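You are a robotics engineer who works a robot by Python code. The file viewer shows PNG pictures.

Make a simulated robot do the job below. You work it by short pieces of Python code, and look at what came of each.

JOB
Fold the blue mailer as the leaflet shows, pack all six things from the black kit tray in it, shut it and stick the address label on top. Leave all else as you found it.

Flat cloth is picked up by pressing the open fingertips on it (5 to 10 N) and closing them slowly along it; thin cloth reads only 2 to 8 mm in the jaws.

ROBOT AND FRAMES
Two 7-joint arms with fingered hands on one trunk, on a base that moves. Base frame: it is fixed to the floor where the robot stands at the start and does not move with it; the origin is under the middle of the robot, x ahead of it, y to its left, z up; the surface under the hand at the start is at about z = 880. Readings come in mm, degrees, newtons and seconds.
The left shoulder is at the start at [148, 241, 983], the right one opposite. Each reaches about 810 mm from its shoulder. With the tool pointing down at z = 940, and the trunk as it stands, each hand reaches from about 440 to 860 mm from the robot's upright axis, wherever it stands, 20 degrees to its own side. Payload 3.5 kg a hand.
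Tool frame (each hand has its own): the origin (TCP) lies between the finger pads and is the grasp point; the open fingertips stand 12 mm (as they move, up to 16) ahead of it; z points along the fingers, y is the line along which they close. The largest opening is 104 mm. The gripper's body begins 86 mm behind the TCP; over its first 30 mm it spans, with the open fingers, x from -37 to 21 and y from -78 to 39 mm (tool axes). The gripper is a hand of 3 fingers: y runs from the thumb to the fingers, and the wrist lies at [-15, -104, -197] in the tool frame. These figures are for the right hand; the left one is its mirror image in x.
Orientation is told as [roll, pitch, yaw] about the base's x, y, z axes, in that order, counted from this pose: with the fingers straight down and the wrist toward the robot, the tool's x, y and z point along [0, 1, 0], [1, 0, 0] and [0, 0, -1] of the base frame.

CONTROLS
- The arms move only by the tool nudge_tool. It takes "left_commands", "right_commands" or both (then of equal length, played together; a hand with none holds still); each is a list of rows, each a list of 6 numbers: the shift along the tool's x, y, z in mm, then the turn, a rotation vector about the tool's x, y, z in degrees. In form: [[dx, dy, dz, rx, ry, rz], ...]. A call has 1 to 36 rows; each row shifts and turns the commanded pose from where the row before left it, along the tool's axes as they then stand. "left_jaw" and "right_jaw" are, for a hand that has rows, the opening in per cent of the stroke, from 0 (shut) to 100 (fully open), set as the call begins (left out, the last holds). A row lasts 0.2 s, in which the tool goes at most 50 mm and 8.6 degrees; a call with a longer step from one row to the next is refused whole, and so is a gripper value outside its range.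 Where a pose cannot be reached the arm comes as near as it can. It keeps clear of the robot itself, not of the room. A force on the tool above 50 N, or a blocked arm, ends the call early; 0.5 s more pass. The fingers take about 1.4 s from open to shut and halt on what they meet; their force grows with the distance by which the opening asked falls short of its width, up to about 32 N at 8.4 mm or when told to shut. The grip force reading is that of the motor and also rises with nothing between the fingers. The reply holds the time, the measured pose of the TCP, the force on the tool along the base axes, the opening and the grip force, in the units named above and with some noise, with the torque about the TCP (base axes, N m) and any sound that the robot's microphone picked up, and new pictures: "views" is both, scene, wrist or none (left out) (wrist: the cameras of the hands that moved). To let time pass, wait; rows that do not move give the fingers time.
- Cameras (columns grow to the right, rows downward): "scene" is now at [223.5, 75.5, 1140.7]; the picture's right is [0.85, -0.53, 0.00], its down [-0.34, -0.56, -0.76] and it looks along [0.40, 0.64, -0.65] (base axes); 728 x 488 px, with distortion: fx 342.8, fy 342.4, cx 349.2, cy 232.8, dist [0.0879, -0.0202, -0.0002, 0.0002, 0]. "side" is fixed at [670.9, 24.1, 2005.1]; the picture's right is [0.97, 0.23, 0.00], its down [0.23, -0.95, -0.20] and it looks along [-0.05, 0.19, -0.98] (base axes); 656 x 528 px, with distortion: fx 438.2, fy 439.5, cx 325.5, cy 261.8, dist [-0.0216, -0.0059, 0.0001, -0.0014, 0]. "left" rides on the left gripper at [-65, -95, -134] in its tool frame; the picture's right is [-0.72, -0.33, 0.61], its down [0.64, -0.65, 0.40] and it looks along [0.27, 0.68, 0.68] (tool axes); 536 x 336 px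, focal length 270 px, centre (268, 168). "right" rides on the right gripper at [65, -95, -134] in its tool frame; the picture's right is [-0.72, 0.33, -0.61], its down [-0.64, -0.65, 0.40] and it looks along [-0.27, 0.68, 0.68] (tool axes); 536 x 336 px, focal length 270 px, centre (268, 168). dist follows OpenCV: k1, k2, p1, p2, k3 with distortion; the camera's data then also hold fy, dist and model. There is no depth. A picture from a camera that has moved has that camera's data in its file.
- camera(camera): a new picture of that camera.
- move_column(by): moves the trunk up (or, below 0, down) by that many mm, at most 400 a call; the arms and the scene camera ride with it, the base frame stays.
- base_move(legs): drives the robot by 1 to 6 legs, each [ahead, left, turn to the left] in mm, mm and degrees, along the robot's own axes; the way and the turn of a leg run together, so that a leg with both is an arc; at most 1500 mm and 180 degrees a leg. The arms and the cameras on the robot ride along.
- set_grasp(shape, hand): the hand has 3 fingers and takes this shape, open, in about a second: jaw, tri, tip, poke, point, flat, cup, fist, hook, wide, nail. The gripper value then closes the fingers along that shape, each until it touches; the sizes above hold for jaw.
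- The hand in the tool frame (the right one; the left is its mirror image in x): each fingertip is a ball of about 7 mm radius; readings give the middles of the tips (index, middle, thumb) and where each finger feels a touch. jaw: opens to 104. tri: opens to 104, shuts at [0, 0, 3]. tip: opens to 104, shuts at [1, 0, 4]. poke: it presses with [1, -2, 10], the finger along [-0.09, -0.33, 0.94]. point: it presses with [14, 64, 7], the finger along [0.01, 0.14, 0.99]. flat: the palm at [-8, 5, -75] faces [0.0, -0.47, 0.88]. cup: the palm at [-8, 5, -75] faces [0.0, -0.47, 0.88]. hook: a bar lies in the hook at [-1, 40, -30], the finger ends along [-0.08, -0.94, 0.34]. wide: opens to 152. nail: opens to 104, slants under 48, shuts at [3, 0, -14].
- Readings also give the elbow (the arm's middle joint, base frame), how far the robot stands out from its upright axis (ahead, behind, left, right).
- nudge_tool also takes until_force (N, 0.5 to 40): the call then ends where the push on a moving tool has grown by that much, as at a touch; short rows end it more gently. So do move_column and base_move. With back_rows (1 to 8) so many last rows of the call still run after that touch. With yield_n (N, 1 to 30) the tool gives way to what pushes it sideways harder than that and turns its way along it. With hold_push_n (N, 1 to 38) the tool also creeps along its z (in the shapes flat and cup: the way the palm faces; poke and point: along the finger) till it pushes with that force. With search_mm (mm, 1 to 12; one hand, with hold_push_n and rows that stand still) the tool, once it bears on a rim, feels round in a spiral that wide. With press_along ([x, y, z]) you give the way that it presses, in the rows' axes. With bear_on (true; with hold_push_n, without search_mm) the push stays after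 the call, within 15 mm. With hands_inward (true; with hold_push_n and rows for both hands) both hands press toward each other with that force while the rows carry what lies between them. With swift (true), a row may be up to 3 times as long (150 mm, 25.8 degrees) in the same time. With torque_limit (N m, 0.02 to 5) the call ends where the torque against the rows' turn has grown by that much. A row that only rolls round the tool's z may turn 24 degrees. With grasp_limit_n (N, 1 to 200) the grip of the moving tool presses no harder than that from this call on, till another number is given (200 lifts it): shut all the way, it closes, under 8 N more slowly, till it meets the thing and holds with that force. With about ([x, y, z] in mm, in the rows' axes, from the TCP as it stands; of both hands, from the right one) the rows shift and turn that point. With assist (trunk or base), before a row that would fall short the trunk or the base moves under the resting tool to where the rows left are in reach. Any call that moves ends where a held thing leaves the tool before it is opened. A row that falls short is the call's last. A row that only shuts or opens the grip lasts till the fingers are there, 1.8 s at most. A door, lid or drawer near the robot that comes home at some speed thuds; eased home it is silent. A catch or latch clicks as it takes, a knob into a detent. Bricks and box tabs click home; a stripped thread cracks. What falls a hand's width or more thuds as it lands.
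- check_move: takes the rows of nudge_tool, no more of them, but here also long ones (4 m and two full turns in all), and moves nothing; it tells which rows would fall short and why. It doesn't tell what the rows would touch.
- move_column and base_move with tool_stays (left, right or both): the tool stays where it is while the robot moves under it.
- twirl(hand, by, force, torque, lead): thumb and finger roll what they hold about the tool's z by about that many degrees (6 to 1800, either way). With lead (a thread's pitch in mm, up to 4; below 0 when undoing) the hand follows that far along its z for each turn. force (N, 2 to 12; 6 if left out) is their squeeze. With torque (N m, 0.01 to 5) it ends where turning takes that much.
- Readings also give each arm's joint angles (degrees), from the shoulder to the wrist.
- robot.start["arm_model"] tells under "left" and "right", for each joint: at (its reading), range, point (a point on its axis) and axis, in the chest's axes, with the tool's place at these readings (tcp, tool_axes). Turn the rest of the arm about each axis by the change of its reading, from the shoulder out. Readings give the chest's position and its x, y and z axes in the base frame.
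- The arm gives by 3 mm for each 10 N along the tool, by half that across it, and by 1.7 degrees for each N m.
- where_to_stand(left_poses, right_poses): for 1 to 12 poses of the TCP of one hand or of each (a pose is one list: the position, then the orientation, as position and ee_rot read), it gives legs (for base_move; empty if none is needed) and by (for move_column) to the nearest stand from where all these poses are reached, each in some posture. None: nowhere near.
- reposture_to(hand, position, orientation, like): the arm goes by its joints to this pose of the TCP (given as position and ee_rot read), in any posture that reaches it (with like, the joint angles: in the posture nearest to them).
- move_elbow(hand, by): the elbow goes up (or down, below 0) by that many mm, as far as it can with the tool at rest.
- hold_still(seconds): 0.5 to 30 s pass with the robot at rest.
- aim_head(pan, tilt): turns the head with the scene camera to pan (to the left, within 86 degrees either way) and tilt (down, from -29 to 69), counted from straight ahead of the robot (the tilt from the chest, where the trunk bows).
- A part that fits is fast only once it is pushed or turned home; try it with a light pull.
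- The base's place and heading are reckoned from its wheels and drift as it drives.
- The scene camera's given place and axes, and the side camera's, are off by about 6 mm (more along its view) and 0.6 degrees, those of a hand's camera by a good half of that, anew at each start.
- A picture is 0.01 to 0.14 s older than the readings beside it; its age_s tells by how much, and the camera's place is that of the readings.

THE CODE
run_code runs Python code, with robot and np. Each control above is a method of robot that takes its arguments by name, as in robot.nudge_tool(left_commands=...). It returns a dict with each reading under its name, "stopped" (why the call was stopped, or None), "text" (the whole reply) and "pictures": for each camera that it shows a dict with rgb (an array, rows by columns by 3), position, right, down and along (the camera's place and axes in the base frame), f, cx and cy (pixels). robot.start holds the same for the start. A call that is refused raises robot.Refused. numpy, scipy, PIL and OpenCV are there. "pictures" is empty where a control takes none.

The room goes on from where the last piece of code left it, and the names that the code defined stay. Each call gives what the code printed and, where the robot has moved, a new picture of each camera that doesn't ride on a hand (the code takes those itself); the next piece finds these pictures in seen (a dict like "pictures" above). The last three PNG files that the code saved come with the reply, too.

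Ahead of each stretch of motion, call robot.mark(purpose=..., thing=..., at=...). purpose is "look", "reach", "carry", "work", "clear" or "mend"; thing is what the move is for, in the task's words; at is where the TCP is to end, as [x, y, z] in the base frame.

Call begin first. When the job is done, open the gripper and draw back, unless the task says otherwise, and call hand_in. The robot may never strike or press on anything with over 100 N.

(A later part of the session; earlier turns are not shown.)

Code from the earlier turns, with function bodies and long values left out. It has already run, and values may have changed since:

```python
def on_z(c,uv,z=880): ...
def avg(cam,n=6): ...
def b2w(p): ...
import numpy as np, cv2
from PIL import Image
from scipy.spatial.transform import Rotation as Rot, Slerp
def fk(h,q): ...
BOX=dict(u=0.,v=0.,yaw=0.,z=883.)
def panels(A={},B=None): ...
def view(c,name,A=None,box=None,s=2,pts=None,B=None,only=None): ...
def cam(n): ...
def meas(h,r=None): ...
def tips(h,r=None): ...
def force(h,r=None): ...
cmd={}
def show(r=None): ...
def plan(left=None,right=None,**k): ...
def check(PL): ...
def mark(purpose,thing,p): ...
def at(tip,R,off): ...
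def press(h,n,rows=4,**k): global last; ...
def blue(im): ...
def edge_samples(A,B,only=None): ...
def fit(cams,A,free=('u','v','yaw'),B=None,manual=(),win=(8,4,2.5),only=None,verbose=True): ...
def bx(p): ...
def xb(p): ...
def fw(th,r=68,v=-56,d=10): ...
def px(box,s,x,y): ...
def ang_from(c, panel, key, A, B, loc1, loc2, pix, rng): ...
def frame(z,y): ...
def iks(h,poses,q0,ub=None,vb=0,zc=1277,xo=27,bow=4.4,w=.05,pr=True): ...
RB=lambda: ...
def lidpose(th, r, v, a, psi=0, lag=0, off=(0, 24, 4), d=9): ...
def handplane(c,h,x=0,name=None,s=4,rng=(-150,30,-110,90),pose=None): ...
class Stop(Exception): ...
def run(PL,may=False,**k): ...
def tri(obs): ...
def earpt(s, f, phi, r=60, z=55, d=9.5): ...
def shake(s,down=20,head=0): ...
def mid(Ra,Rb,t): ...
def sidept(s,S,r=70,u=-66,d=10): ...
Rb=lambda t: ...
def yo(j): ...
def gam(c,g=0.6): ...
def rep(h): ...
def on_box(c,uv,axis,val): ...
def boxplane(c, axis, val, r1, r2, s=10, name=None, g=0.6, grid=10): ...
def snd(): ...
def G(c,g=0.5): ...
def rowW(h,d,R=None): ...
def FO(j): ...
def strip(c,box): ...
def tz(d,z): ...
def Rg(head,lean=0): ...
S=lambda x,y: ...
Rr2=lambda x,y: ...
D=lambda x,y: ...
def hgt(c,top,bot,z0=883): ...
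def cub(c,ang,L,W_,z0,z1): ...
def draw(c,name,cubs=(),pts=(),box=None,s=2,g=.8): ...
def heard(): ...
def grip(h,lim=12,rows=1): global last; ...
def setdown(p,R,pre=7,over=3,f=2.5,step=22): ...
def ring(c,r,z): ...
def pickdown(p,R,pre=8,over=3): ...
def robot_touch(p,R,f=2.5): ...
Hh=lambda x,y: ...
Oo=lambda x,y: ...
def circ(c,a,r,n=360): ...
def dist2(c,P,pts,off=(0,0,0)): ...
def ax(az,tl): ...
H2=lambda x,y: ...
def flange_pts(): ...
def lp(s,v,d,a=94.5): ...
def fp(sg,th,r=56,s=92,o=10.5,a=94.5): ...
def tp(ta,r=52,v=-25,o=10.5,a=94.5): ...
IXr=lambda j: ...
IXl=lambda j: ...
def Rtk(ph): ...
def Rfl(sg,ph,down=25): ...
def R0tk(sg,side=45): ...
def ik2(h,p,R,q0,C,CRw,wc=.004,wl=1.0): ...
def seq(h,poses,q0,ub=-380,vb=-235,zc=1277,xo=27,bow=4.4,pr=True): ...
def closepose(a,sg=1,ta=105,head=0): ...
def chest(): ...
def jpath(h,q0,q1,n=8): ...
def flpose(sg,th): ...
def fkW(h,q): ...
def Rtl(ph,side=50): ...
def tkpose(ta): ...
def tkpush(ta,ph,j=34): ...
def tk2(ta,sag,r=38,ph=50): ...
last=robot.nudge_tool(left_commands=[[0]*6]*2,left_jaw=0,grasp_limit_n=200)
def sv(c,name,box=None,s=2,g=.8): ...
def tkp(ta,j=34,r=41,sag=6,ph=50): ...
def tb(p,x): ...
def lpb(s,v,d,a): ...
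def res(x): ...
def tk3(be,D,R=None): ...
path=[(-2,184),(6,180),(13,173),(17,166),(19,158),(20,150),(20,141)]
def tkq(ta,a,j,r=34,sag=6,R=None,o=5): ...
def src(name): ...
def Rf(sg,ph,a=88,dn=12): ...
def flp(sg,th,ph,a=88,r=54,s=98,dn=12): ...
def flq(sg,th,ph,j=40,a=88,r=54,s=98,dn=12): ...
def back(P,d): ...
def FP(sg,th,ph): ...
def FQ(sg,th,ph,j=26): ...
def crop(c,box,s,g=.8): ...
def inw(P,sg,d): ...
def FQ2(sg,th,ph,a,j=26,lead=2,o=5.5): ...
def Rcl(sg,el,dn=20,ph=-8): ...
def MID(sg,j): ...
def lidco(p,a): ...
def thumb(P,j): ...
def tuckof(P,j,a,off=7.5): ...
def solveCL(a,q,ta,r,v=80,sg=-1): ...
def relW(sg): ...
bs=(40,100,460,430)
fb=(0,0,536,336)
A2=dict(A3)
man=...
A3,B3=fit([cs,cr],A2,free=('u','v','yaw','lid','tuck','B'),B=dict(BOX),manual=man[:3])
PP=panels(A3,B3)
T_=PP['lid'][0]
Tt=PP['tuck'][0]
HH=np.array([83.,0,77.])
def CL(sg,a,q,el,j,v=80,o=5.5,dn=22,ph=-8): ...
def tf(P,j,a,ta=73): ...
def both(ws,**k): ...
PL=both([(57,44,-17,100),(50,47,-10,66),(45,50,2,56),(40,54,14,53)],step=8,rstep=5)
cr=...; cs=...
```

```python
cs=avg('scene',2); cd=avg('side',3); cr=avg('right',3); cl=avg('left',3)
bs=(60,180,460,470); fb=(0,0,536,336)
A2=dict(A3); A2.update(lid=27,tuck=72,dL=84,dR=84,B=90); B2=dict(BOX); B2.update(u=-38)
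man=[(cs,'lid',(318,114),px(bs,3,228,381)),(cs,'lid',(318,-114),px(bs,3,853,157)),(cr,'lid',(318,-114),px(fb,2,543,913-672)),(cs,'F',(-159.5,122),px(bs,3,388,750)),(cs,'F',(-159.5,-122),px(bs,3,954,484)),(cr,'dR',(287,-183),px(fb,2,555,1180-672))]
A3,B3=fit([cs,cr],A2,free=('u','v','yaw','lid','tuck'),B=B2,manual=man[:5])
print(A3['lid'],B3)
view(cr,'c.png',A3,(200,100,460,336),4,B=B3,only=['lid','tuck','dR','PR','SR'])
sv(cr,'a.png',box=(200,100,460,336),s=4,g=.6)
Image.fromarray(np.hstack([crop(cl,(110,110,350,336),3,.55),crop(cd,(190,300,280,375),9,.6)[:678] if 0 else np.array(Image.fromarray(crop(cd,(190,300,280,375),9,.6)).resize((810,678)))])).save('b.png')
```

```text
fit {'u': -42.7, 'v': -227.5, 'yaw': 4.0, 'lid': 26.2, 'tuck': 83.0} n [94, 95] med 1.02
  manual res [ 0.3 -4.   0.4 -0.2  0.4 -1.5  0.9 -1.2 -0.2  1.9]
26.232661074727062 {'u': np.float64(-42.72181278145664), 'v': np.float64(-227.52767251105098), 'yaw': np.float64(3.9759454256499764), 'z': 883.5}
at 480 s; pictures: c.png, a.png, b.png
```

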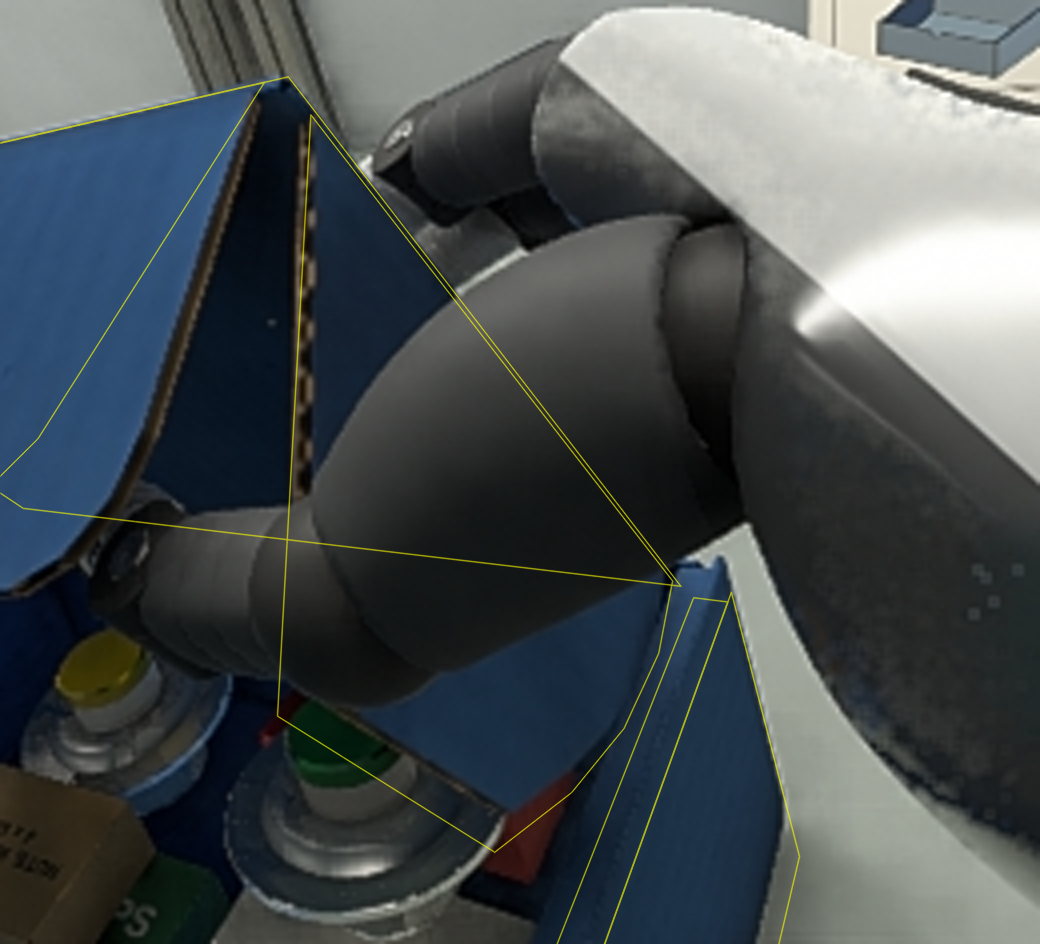

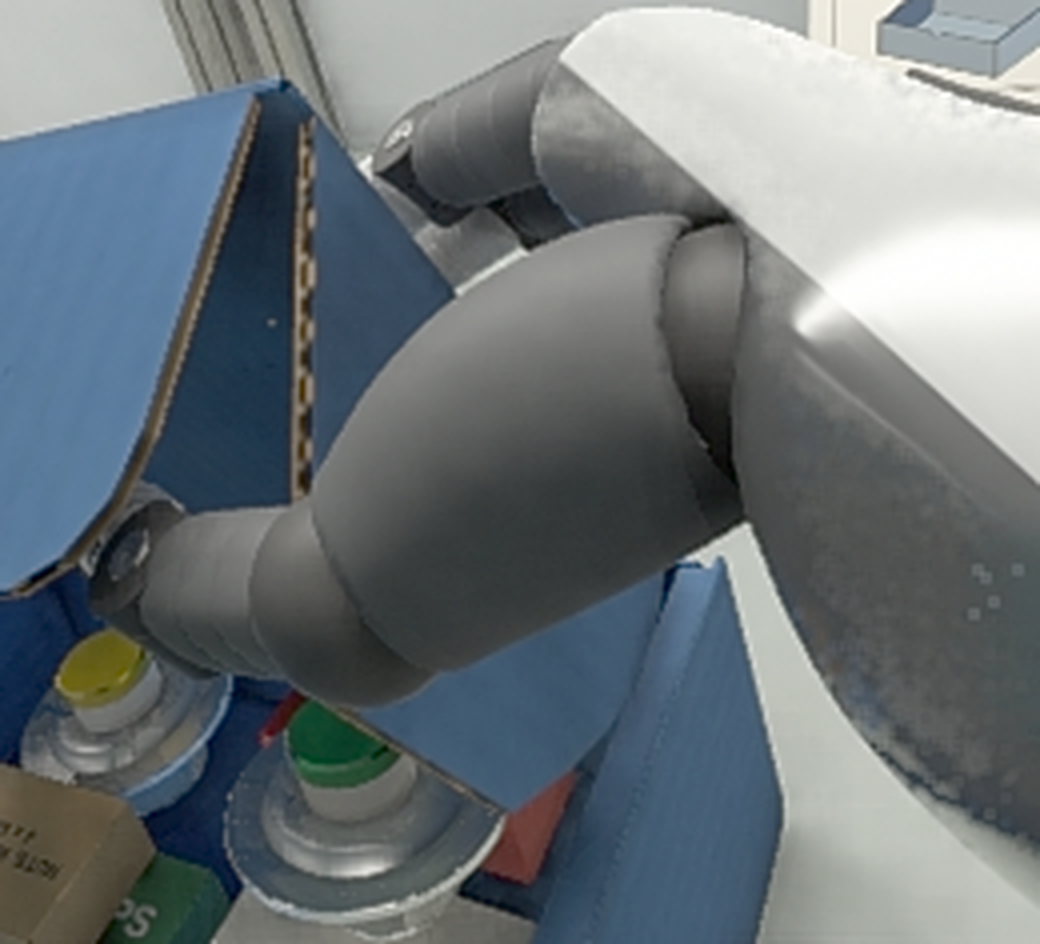

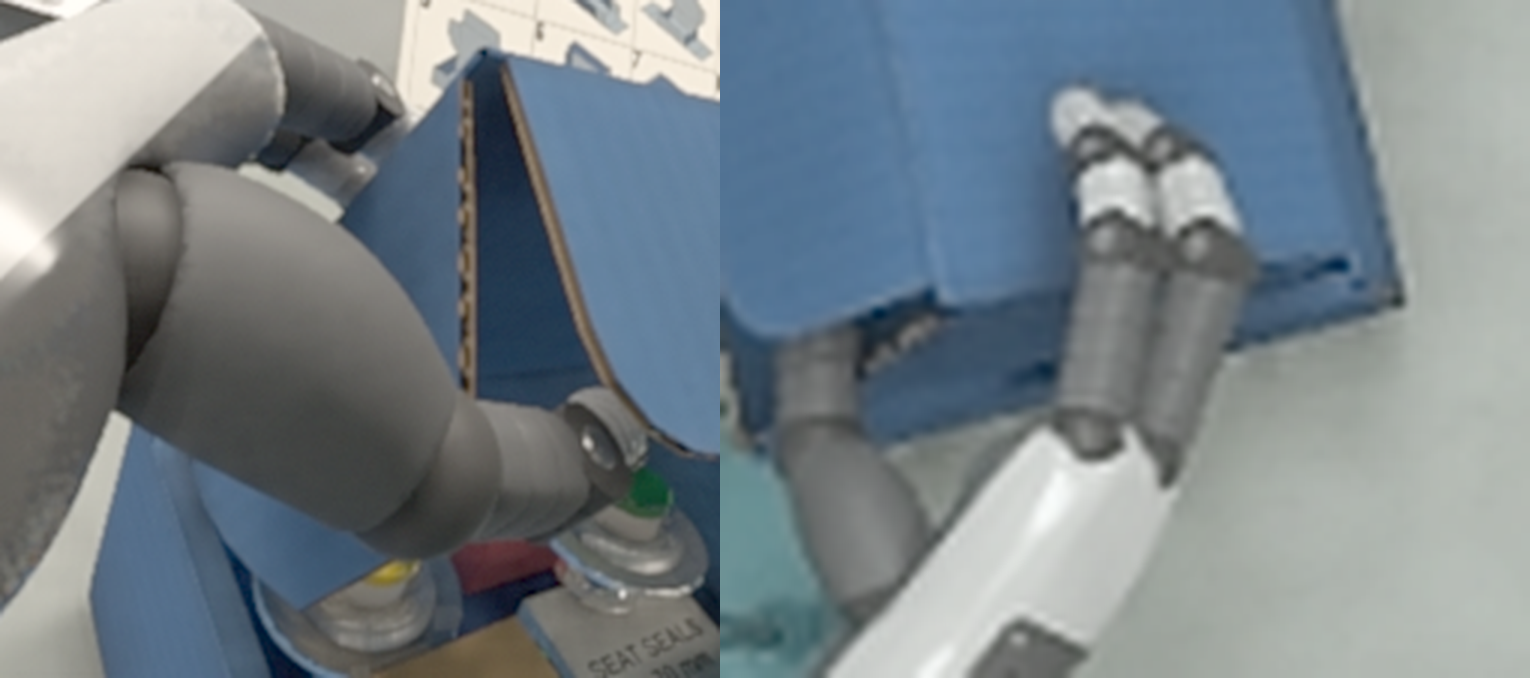

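```python
def mix(Pa,Pb,t): return (Pa[0]*(1-t)+Pb[0]*t, Pa[1]@Rot.from_rotvec(Rot.from_matrix(Pa[1].T@Pb[1]).as_rotvec()*t).as_matrix())
Wm={}
for h,sg in (('left',1),('right',-1)):
    cmd[h]=CL(sg,40,54,14,53); print(h,(meas(h)[0]-cmd[h][0]).round(1), np.degrees(Rot.from_matrix(meas(h)[1]@cmd[h][1].T).as_rotvec()).round(1))
    Wm[h]=mix(meas(h),cmd[h],0.05)
PL=plan(left=[Wm['left']],right=[Wm['right']],step=4,rstep=2)
mark('mend','blue mailer: ease the lid and slide the box back from the edge',Wm['right'][0]+[65,0,0])
if check(PL):
    r=run(PL); print(last['left_moment'],last['right_moment'])
    for h in Wm: cmd[h]=Wm[h]
    PL=plan(left=[(Wm['left'][0]+[65,0,0],Wm['left'][1])],right=[(Wm['right'][0]+[65,0,0],Wm['right'][1])],step=9)
    if max(force('left')[2],force('right')[2])<11 and check(PL):
        r=run(PL); print(last['left_moment'],last['right_moment'])
cs=cam('scene'); cd=cam('side'); cr=cam('right')
sv(cs,'a.png',box=(60,130,460,450),s=3); sv(cd,'b.png',box=(150,180,330,400),s=4); sv(cr,'c.png',s=2)
```

```text
left [-2.7 -1.5  7.8] [0.2 0.5 1.1]
right [-4.2 -2.   7.1] [-0.2 -0.  -1.3]
check(2 rows): every row is in reach
t 481.5 stopped: None
  l [ -47.4 -141.6 1043.8] rpy [-67.5 -13.   -1. ] F [-1.4 -3.7  8.3] w 56.5 g 11.1 q [-5, 60, -31, 136, 12, -8, 94] tips [[-11, -148, 1057], [-3, -142, 1042], [-74, -146, 1045]]
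  r [ -33.2 -312.9 1044.1] rpy [ 67.6 -13.7  11.6] F [ 2.8 11.5 11.4] w 57.0 g 13.4 q [12, 62, -43, 128, 110, -6, 2] tips [[3, -299, 1057], [12, -304, 1043], [-58, -313, 1049]]
  > left_touch: [[-5.3, 33.7, 5.7], [11.9, 38.2, 4.8], [-0.9, -35.2, -32.8]]
  > right_touch: [[4.4, 35.1, 5.1], [-12.2, 38.6, 5.1], [2.2, -34.4, -33.4]]
  > left joints allow a turn about the tool's z of: [280.0, -20.0]
  > right joints allow a turn about the tool's z of: [0.0, -190.0]
[0.15, 0.36, 0.61] [-0.46, 0.09, -0.63]
at 482 s; pictures: scene, side, a.png, b.png, c.png
```

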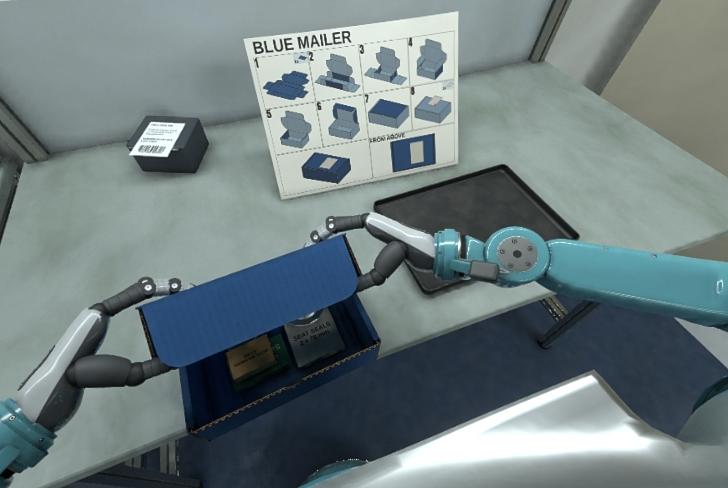

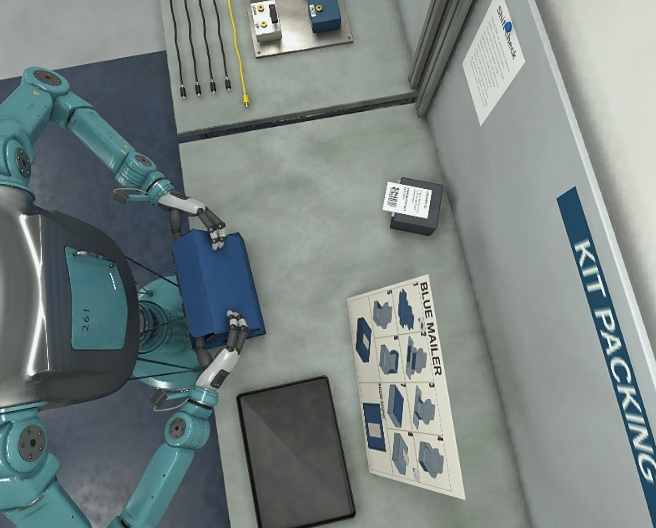

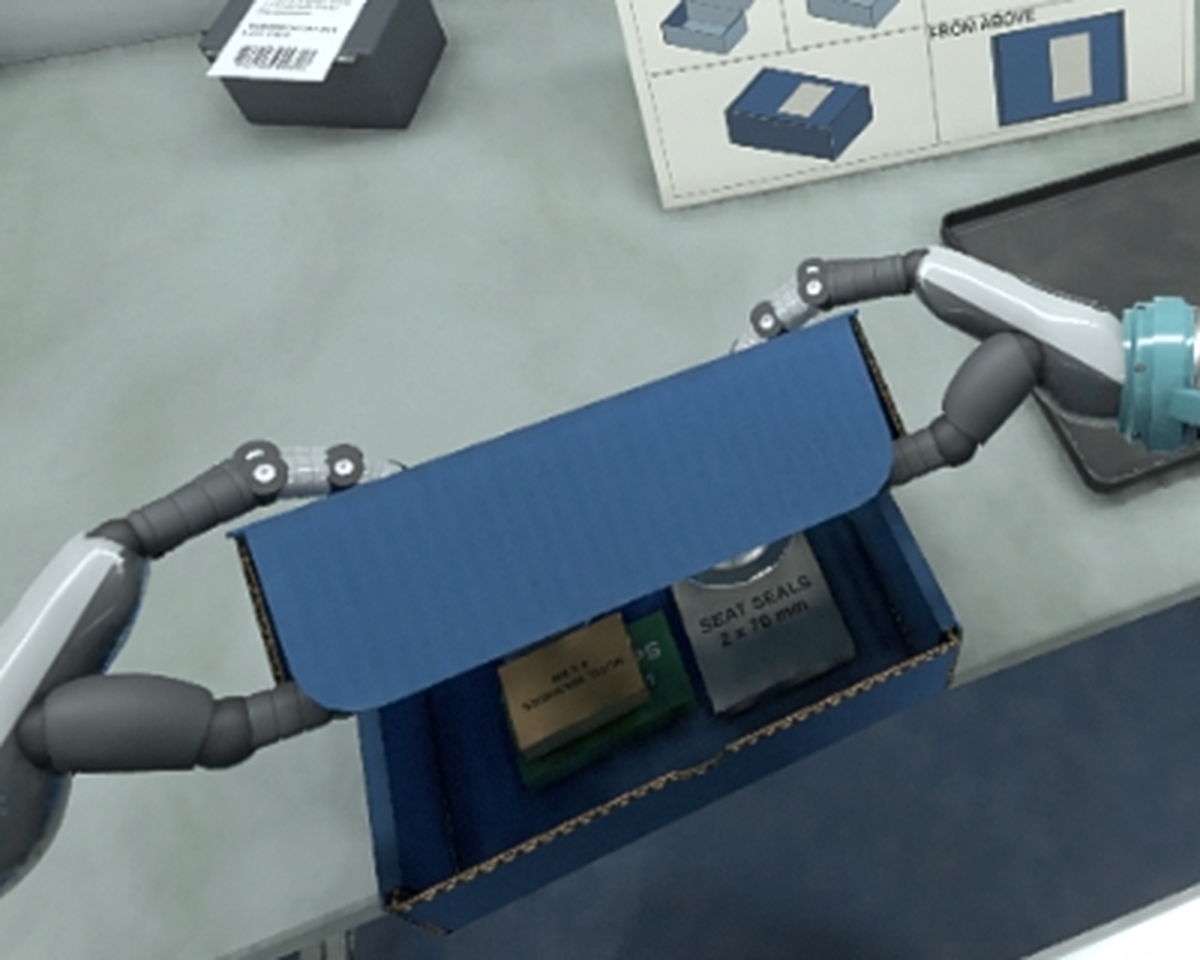

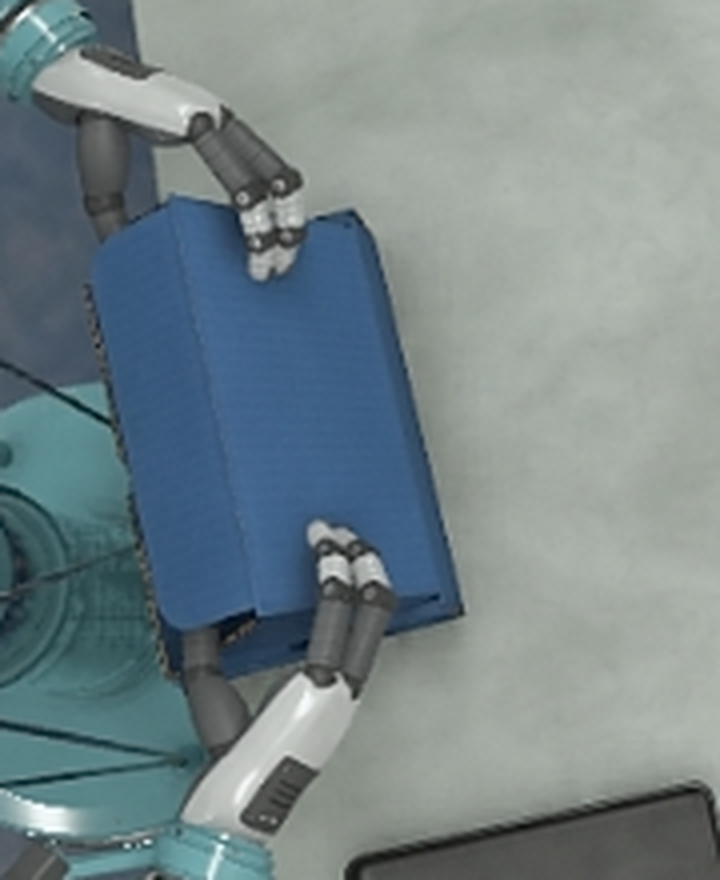

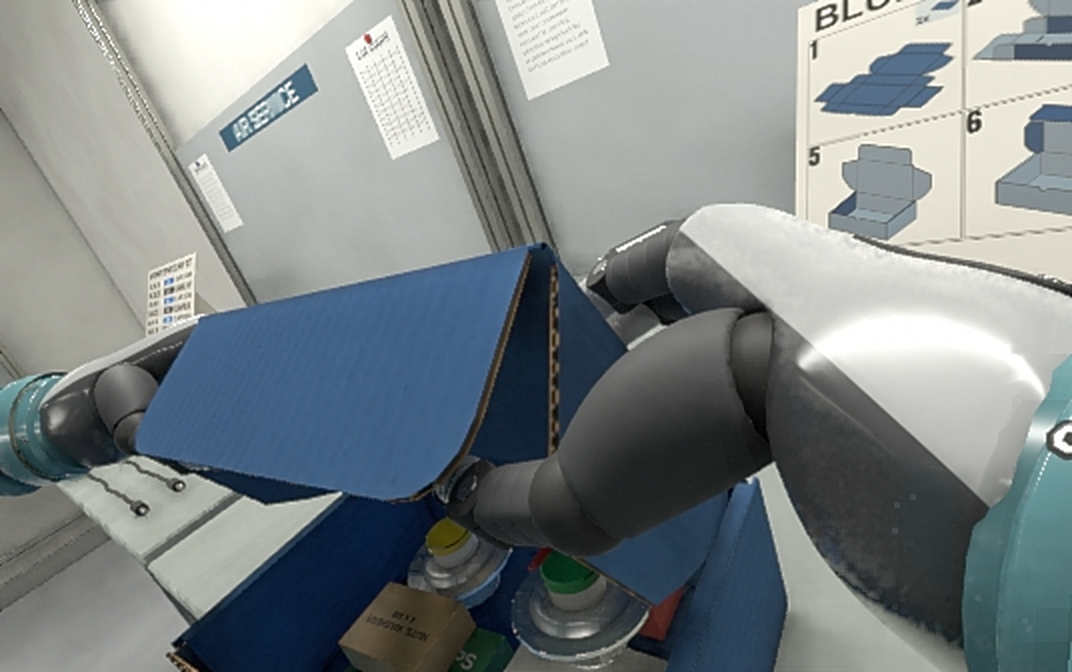

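```python
pl,Rl=Wm['left']; pr_,Rr_=Wm['right']
WL=[(pl+[2,-0.5,3],Rl),(pl+[65,-0.5,3],Rl)]; WR=[(pr_+[2,2.5,4.3],Rr_),(pr_+[65,2.5,4.3],Rr_)]
P1=plan(left=WL[:1],right=WR[:1],n=2,ease=False)
PL={'left':P1['left']+path(WL[0],WL[1:],step=9),'right':P1['right']+path(WR[0],WR[1:],step=9)}
if check(PL):
    r=run(PL); print(last['left_moment'],last['right_moment'])
cs=cam('scene'); cd=cam('side'); cr=cam('right')
sv(cs,'a.png',box=(60,130,460,450),s=3); sv(cd,'b.png',box=(150,180,330,400),s=4); sv(cr,'c.png',s=2)
```

```text
check(11 rows): every row is in reach
t 484.3 stopped: None
  l [  16.7 -143.5 1046.4] rpy [-67.6 -13.3  -1.4] F [-3.7 -0.9  5.8] w 54.4 g 7.3 q [18, 59, -46, 126, 20, -6, 94] tips [[52, -150, 1058], [59, -144, 1044], [-10, -147, 1048]]
  r [  29.7 -309.7 1046.4] rpy [ 67.6 -13.8  11.8] F [0.3 0.3 3.4] w 57.0 g 6.5 q [24, 54, -45, 117, 111, -15, 4] tips [[63, -297, 1058], [71, -301, 1045], [-1, -311, 1046]]
  > left_touch: [[-4.1, 32.5, 5.1], [11.9, 35.5, 5.8], [0.1, -34.4, -35.0]]
  > right_touch: [[3.6, 31.9, 5.5], [-12.7, 35.8, 5.0], [0.8, -35.6, -32.6]]
  > left joints allow a turn about the tool's z of: [360.0, -140.0]
  > right joints allow a turn about the tool's z of: [0.0, -180.0]
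[0.07, 0.14, 0.38] [-0.18, 0.02, -0.39]
at 484 s; pictures: scene, side, a.png, b.png, c.png
```

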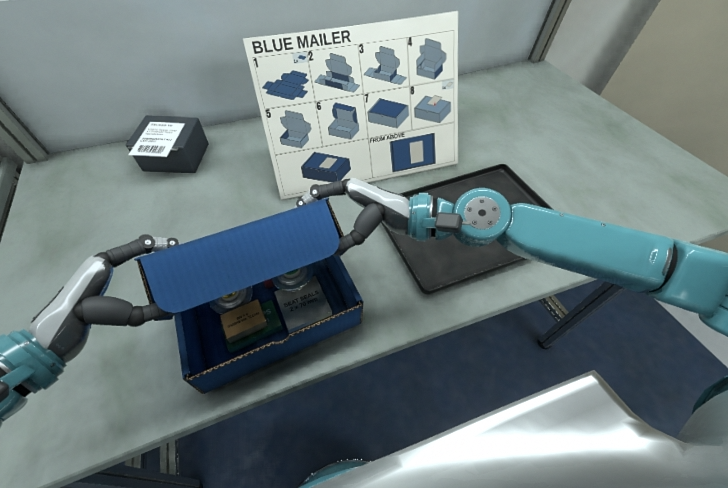

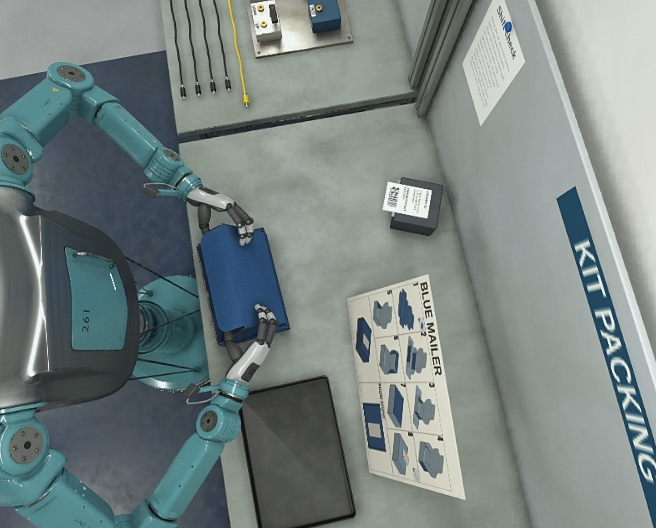

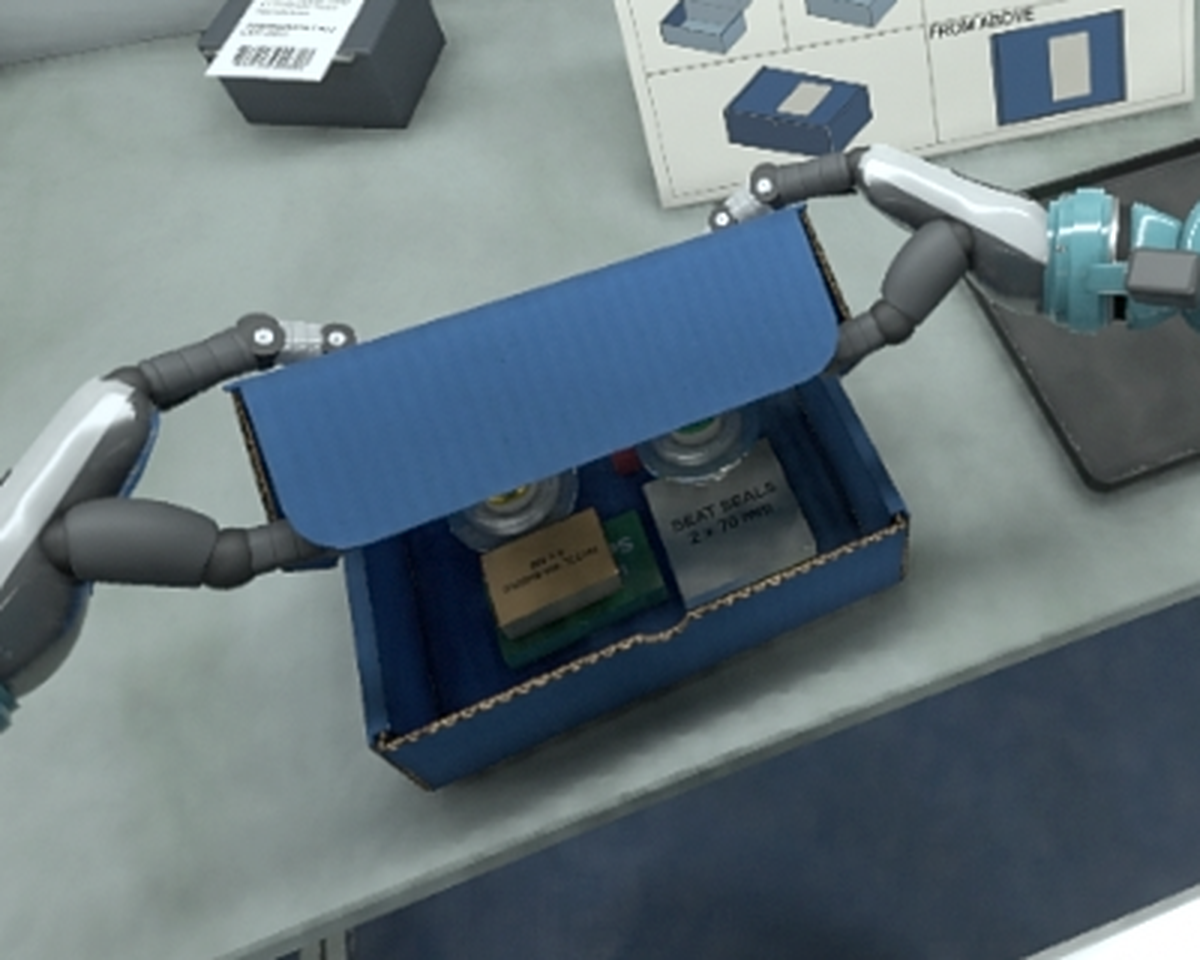

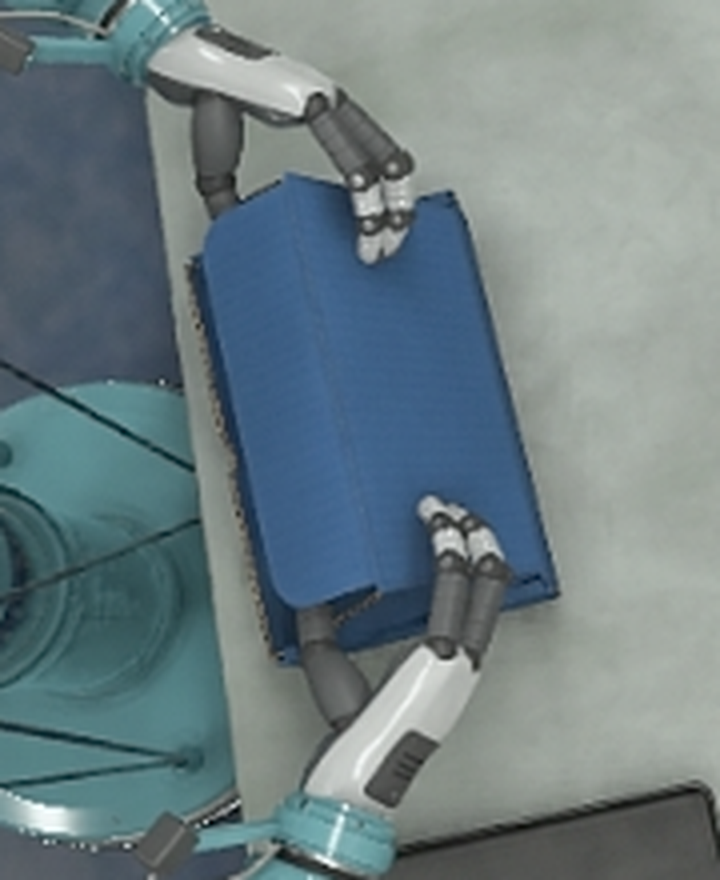

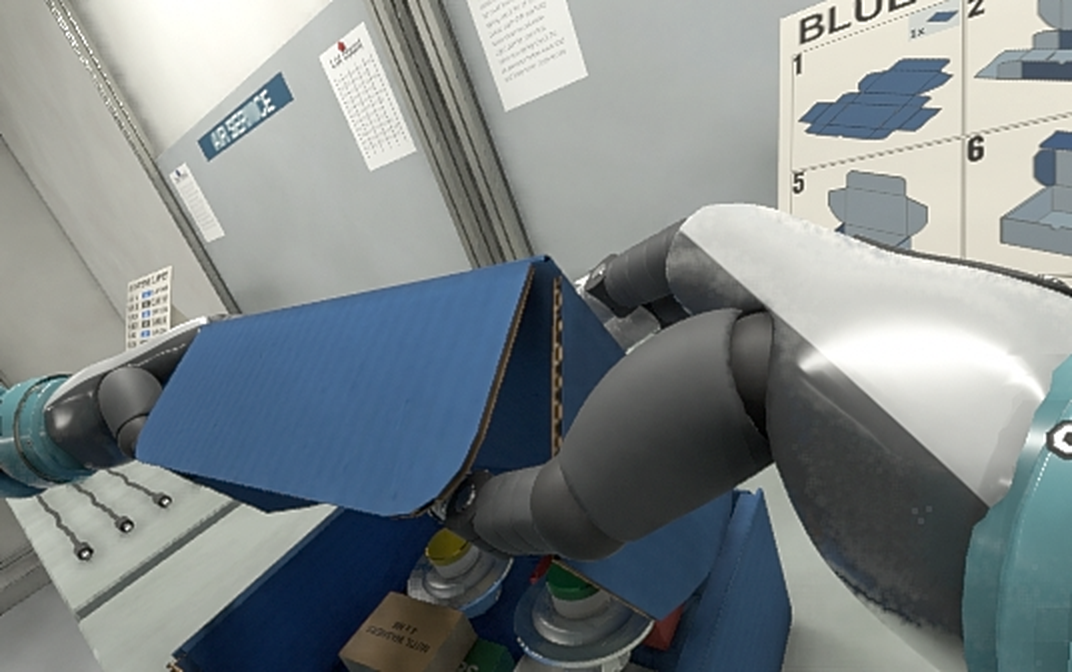

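```python
bs=(60,130,460,450)
A2=dict(A3); A2.update(lid=25,tuck=70,dL=80,dR=80,B=89); B2=dict(BOX); B2.update(u=20,v=-227,yaw=4)
man=[(cs,'lid',(318,114),px(bs,3,225,388)),(cs,'lid',(318,-114),px(bs,3,806,204)),(cr,'lid',(318,-114),px(fb,2,546,256)),(cs,'F',(-159.5,122),px(bs,3,376,748)),(cs,'F',(-159.5,-122),px(bs,3,906,518))]
A3,B3=fit([cs,cr],A2,free=('u','v','yaw','lid'),B=B2,manual=man)
view(cs,'a.png',A3,bs,3,B=B3,only=['lid','tuck','dL','dR','F']); view(cr,'c.png',A3,None,2,B=B3,only=['lid','tuck','dL','dR','F'])
for nm,q_ in (('FL',(374,748)),('FR',(908,518))): print(nm,b2w(on_z(cs,[px(bs,3,*q_)],962)[0]).round(1))
BOX.update(u=float(B3['u']),v=float(B3['v']),yaw=float(B3['yaw']))
for h in ('left','right'): print(h,[lidco(t,180-89-A3['lid']).round(1) for t in tips(h)])
```

```text
fit {'u': 22.6, 'v': -227.2, 'yaw': 4.0, 'lid': 28.3} n [103, 107] med 1.04
  manual res [ 1.9 -4.   0.3 -1.  -0.6 -0.5  1.7 -4.7 -0.8  0.1]
FL [ -72.2 -108.2  962. ]
FR [ -50.8 -356.8  962. ]
left [array([-49.9,  75. ,  -1.8]), array([-65. ,  80.6,  -1.8]), array([-30.9,  82. ,  57.4])]
right [array([-50. , -72.7,  -1.8]), array([-65.5, -77.5,  -3.5]), array([-30.8, -81.6,  60.8])]
at 484 s; pictures: a.png, c.png
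```

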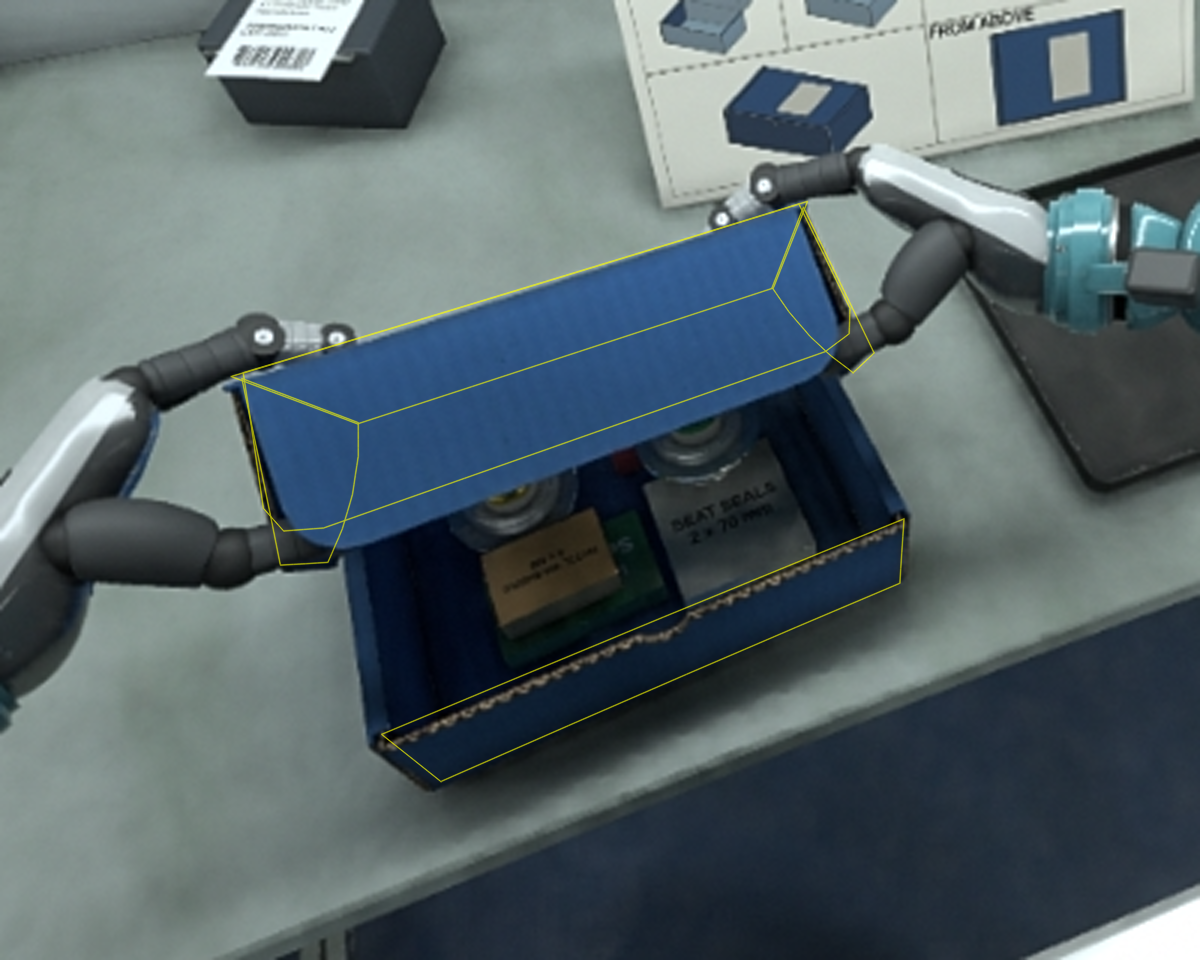

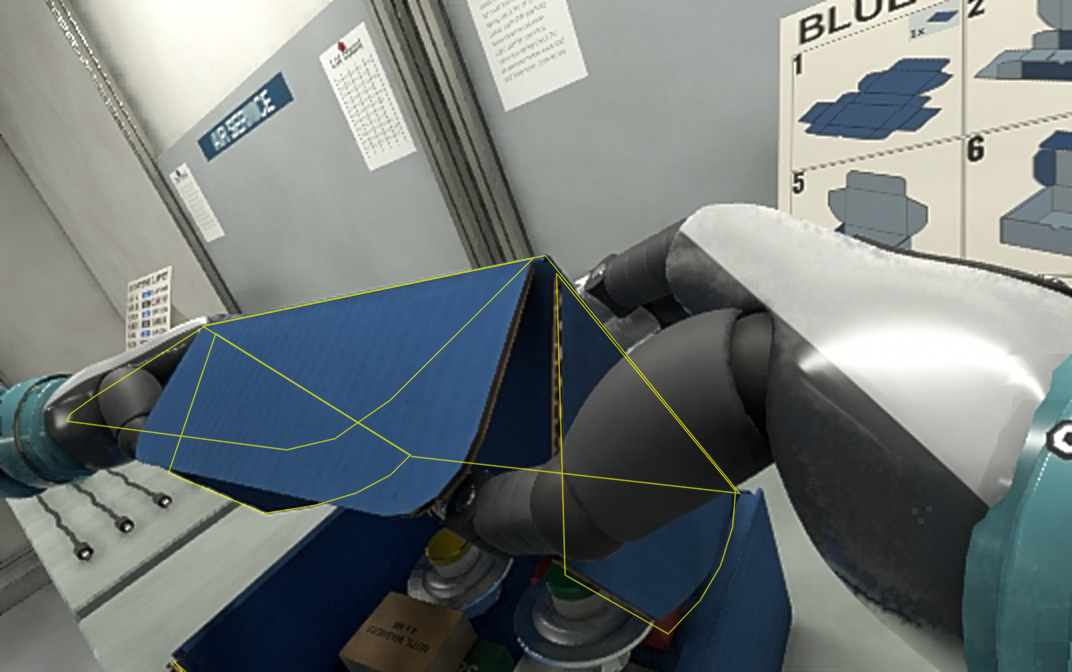

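```python
cl=cam('left')
A2=dict(A3); A2.update(tuck=97); B2=dict(B3); B2.update(u=20,yaw=4.6)
man2=man+[(cr,'tuck',(390,-93),px(fb,2,385,517)),(cr,'tuck',(375,-110),px(fb,2,468,468)),(cr,'tuck',(386,105),px(fb,2,137,452)),(cs,'tuck',(390,93),px(bs,3,345,548))]
A3,B3=fit([cs,cr],A2,free=('u','v','yaw','lid','tuck','dR','dL'),B=B2,manual=man2)
view(cs,'a.png',A3,bs,3,B=B3,only=['lid','tuck','dL','dR','F']); view(cr,'c.png',A3,None,2,B=B3,only=['lid','tuck','dL','dR','F']); view(cl,'b.png',A3,None,2,B=B3,only=['lid','tuck','dL','dR','F'])
```

```text
fit {'u': 22.4, 'v': -227.4, 'yaw': 4.1, 'lid': 28.2, 'tuck': 95.2, 'dR': 84.7, 'dL': 77.7} n [104, 119] med 1.07
  manual res [ 2.1 -3.9  0.5 -1.1 -0.4 -0.6  2.  -4.5 -0.6  0.1  3.   4.4 -1.9 -0.
 -2.4 -0.1  3.  -2.9]
at 484 s; pictures: a.png, c.png, b.png
```

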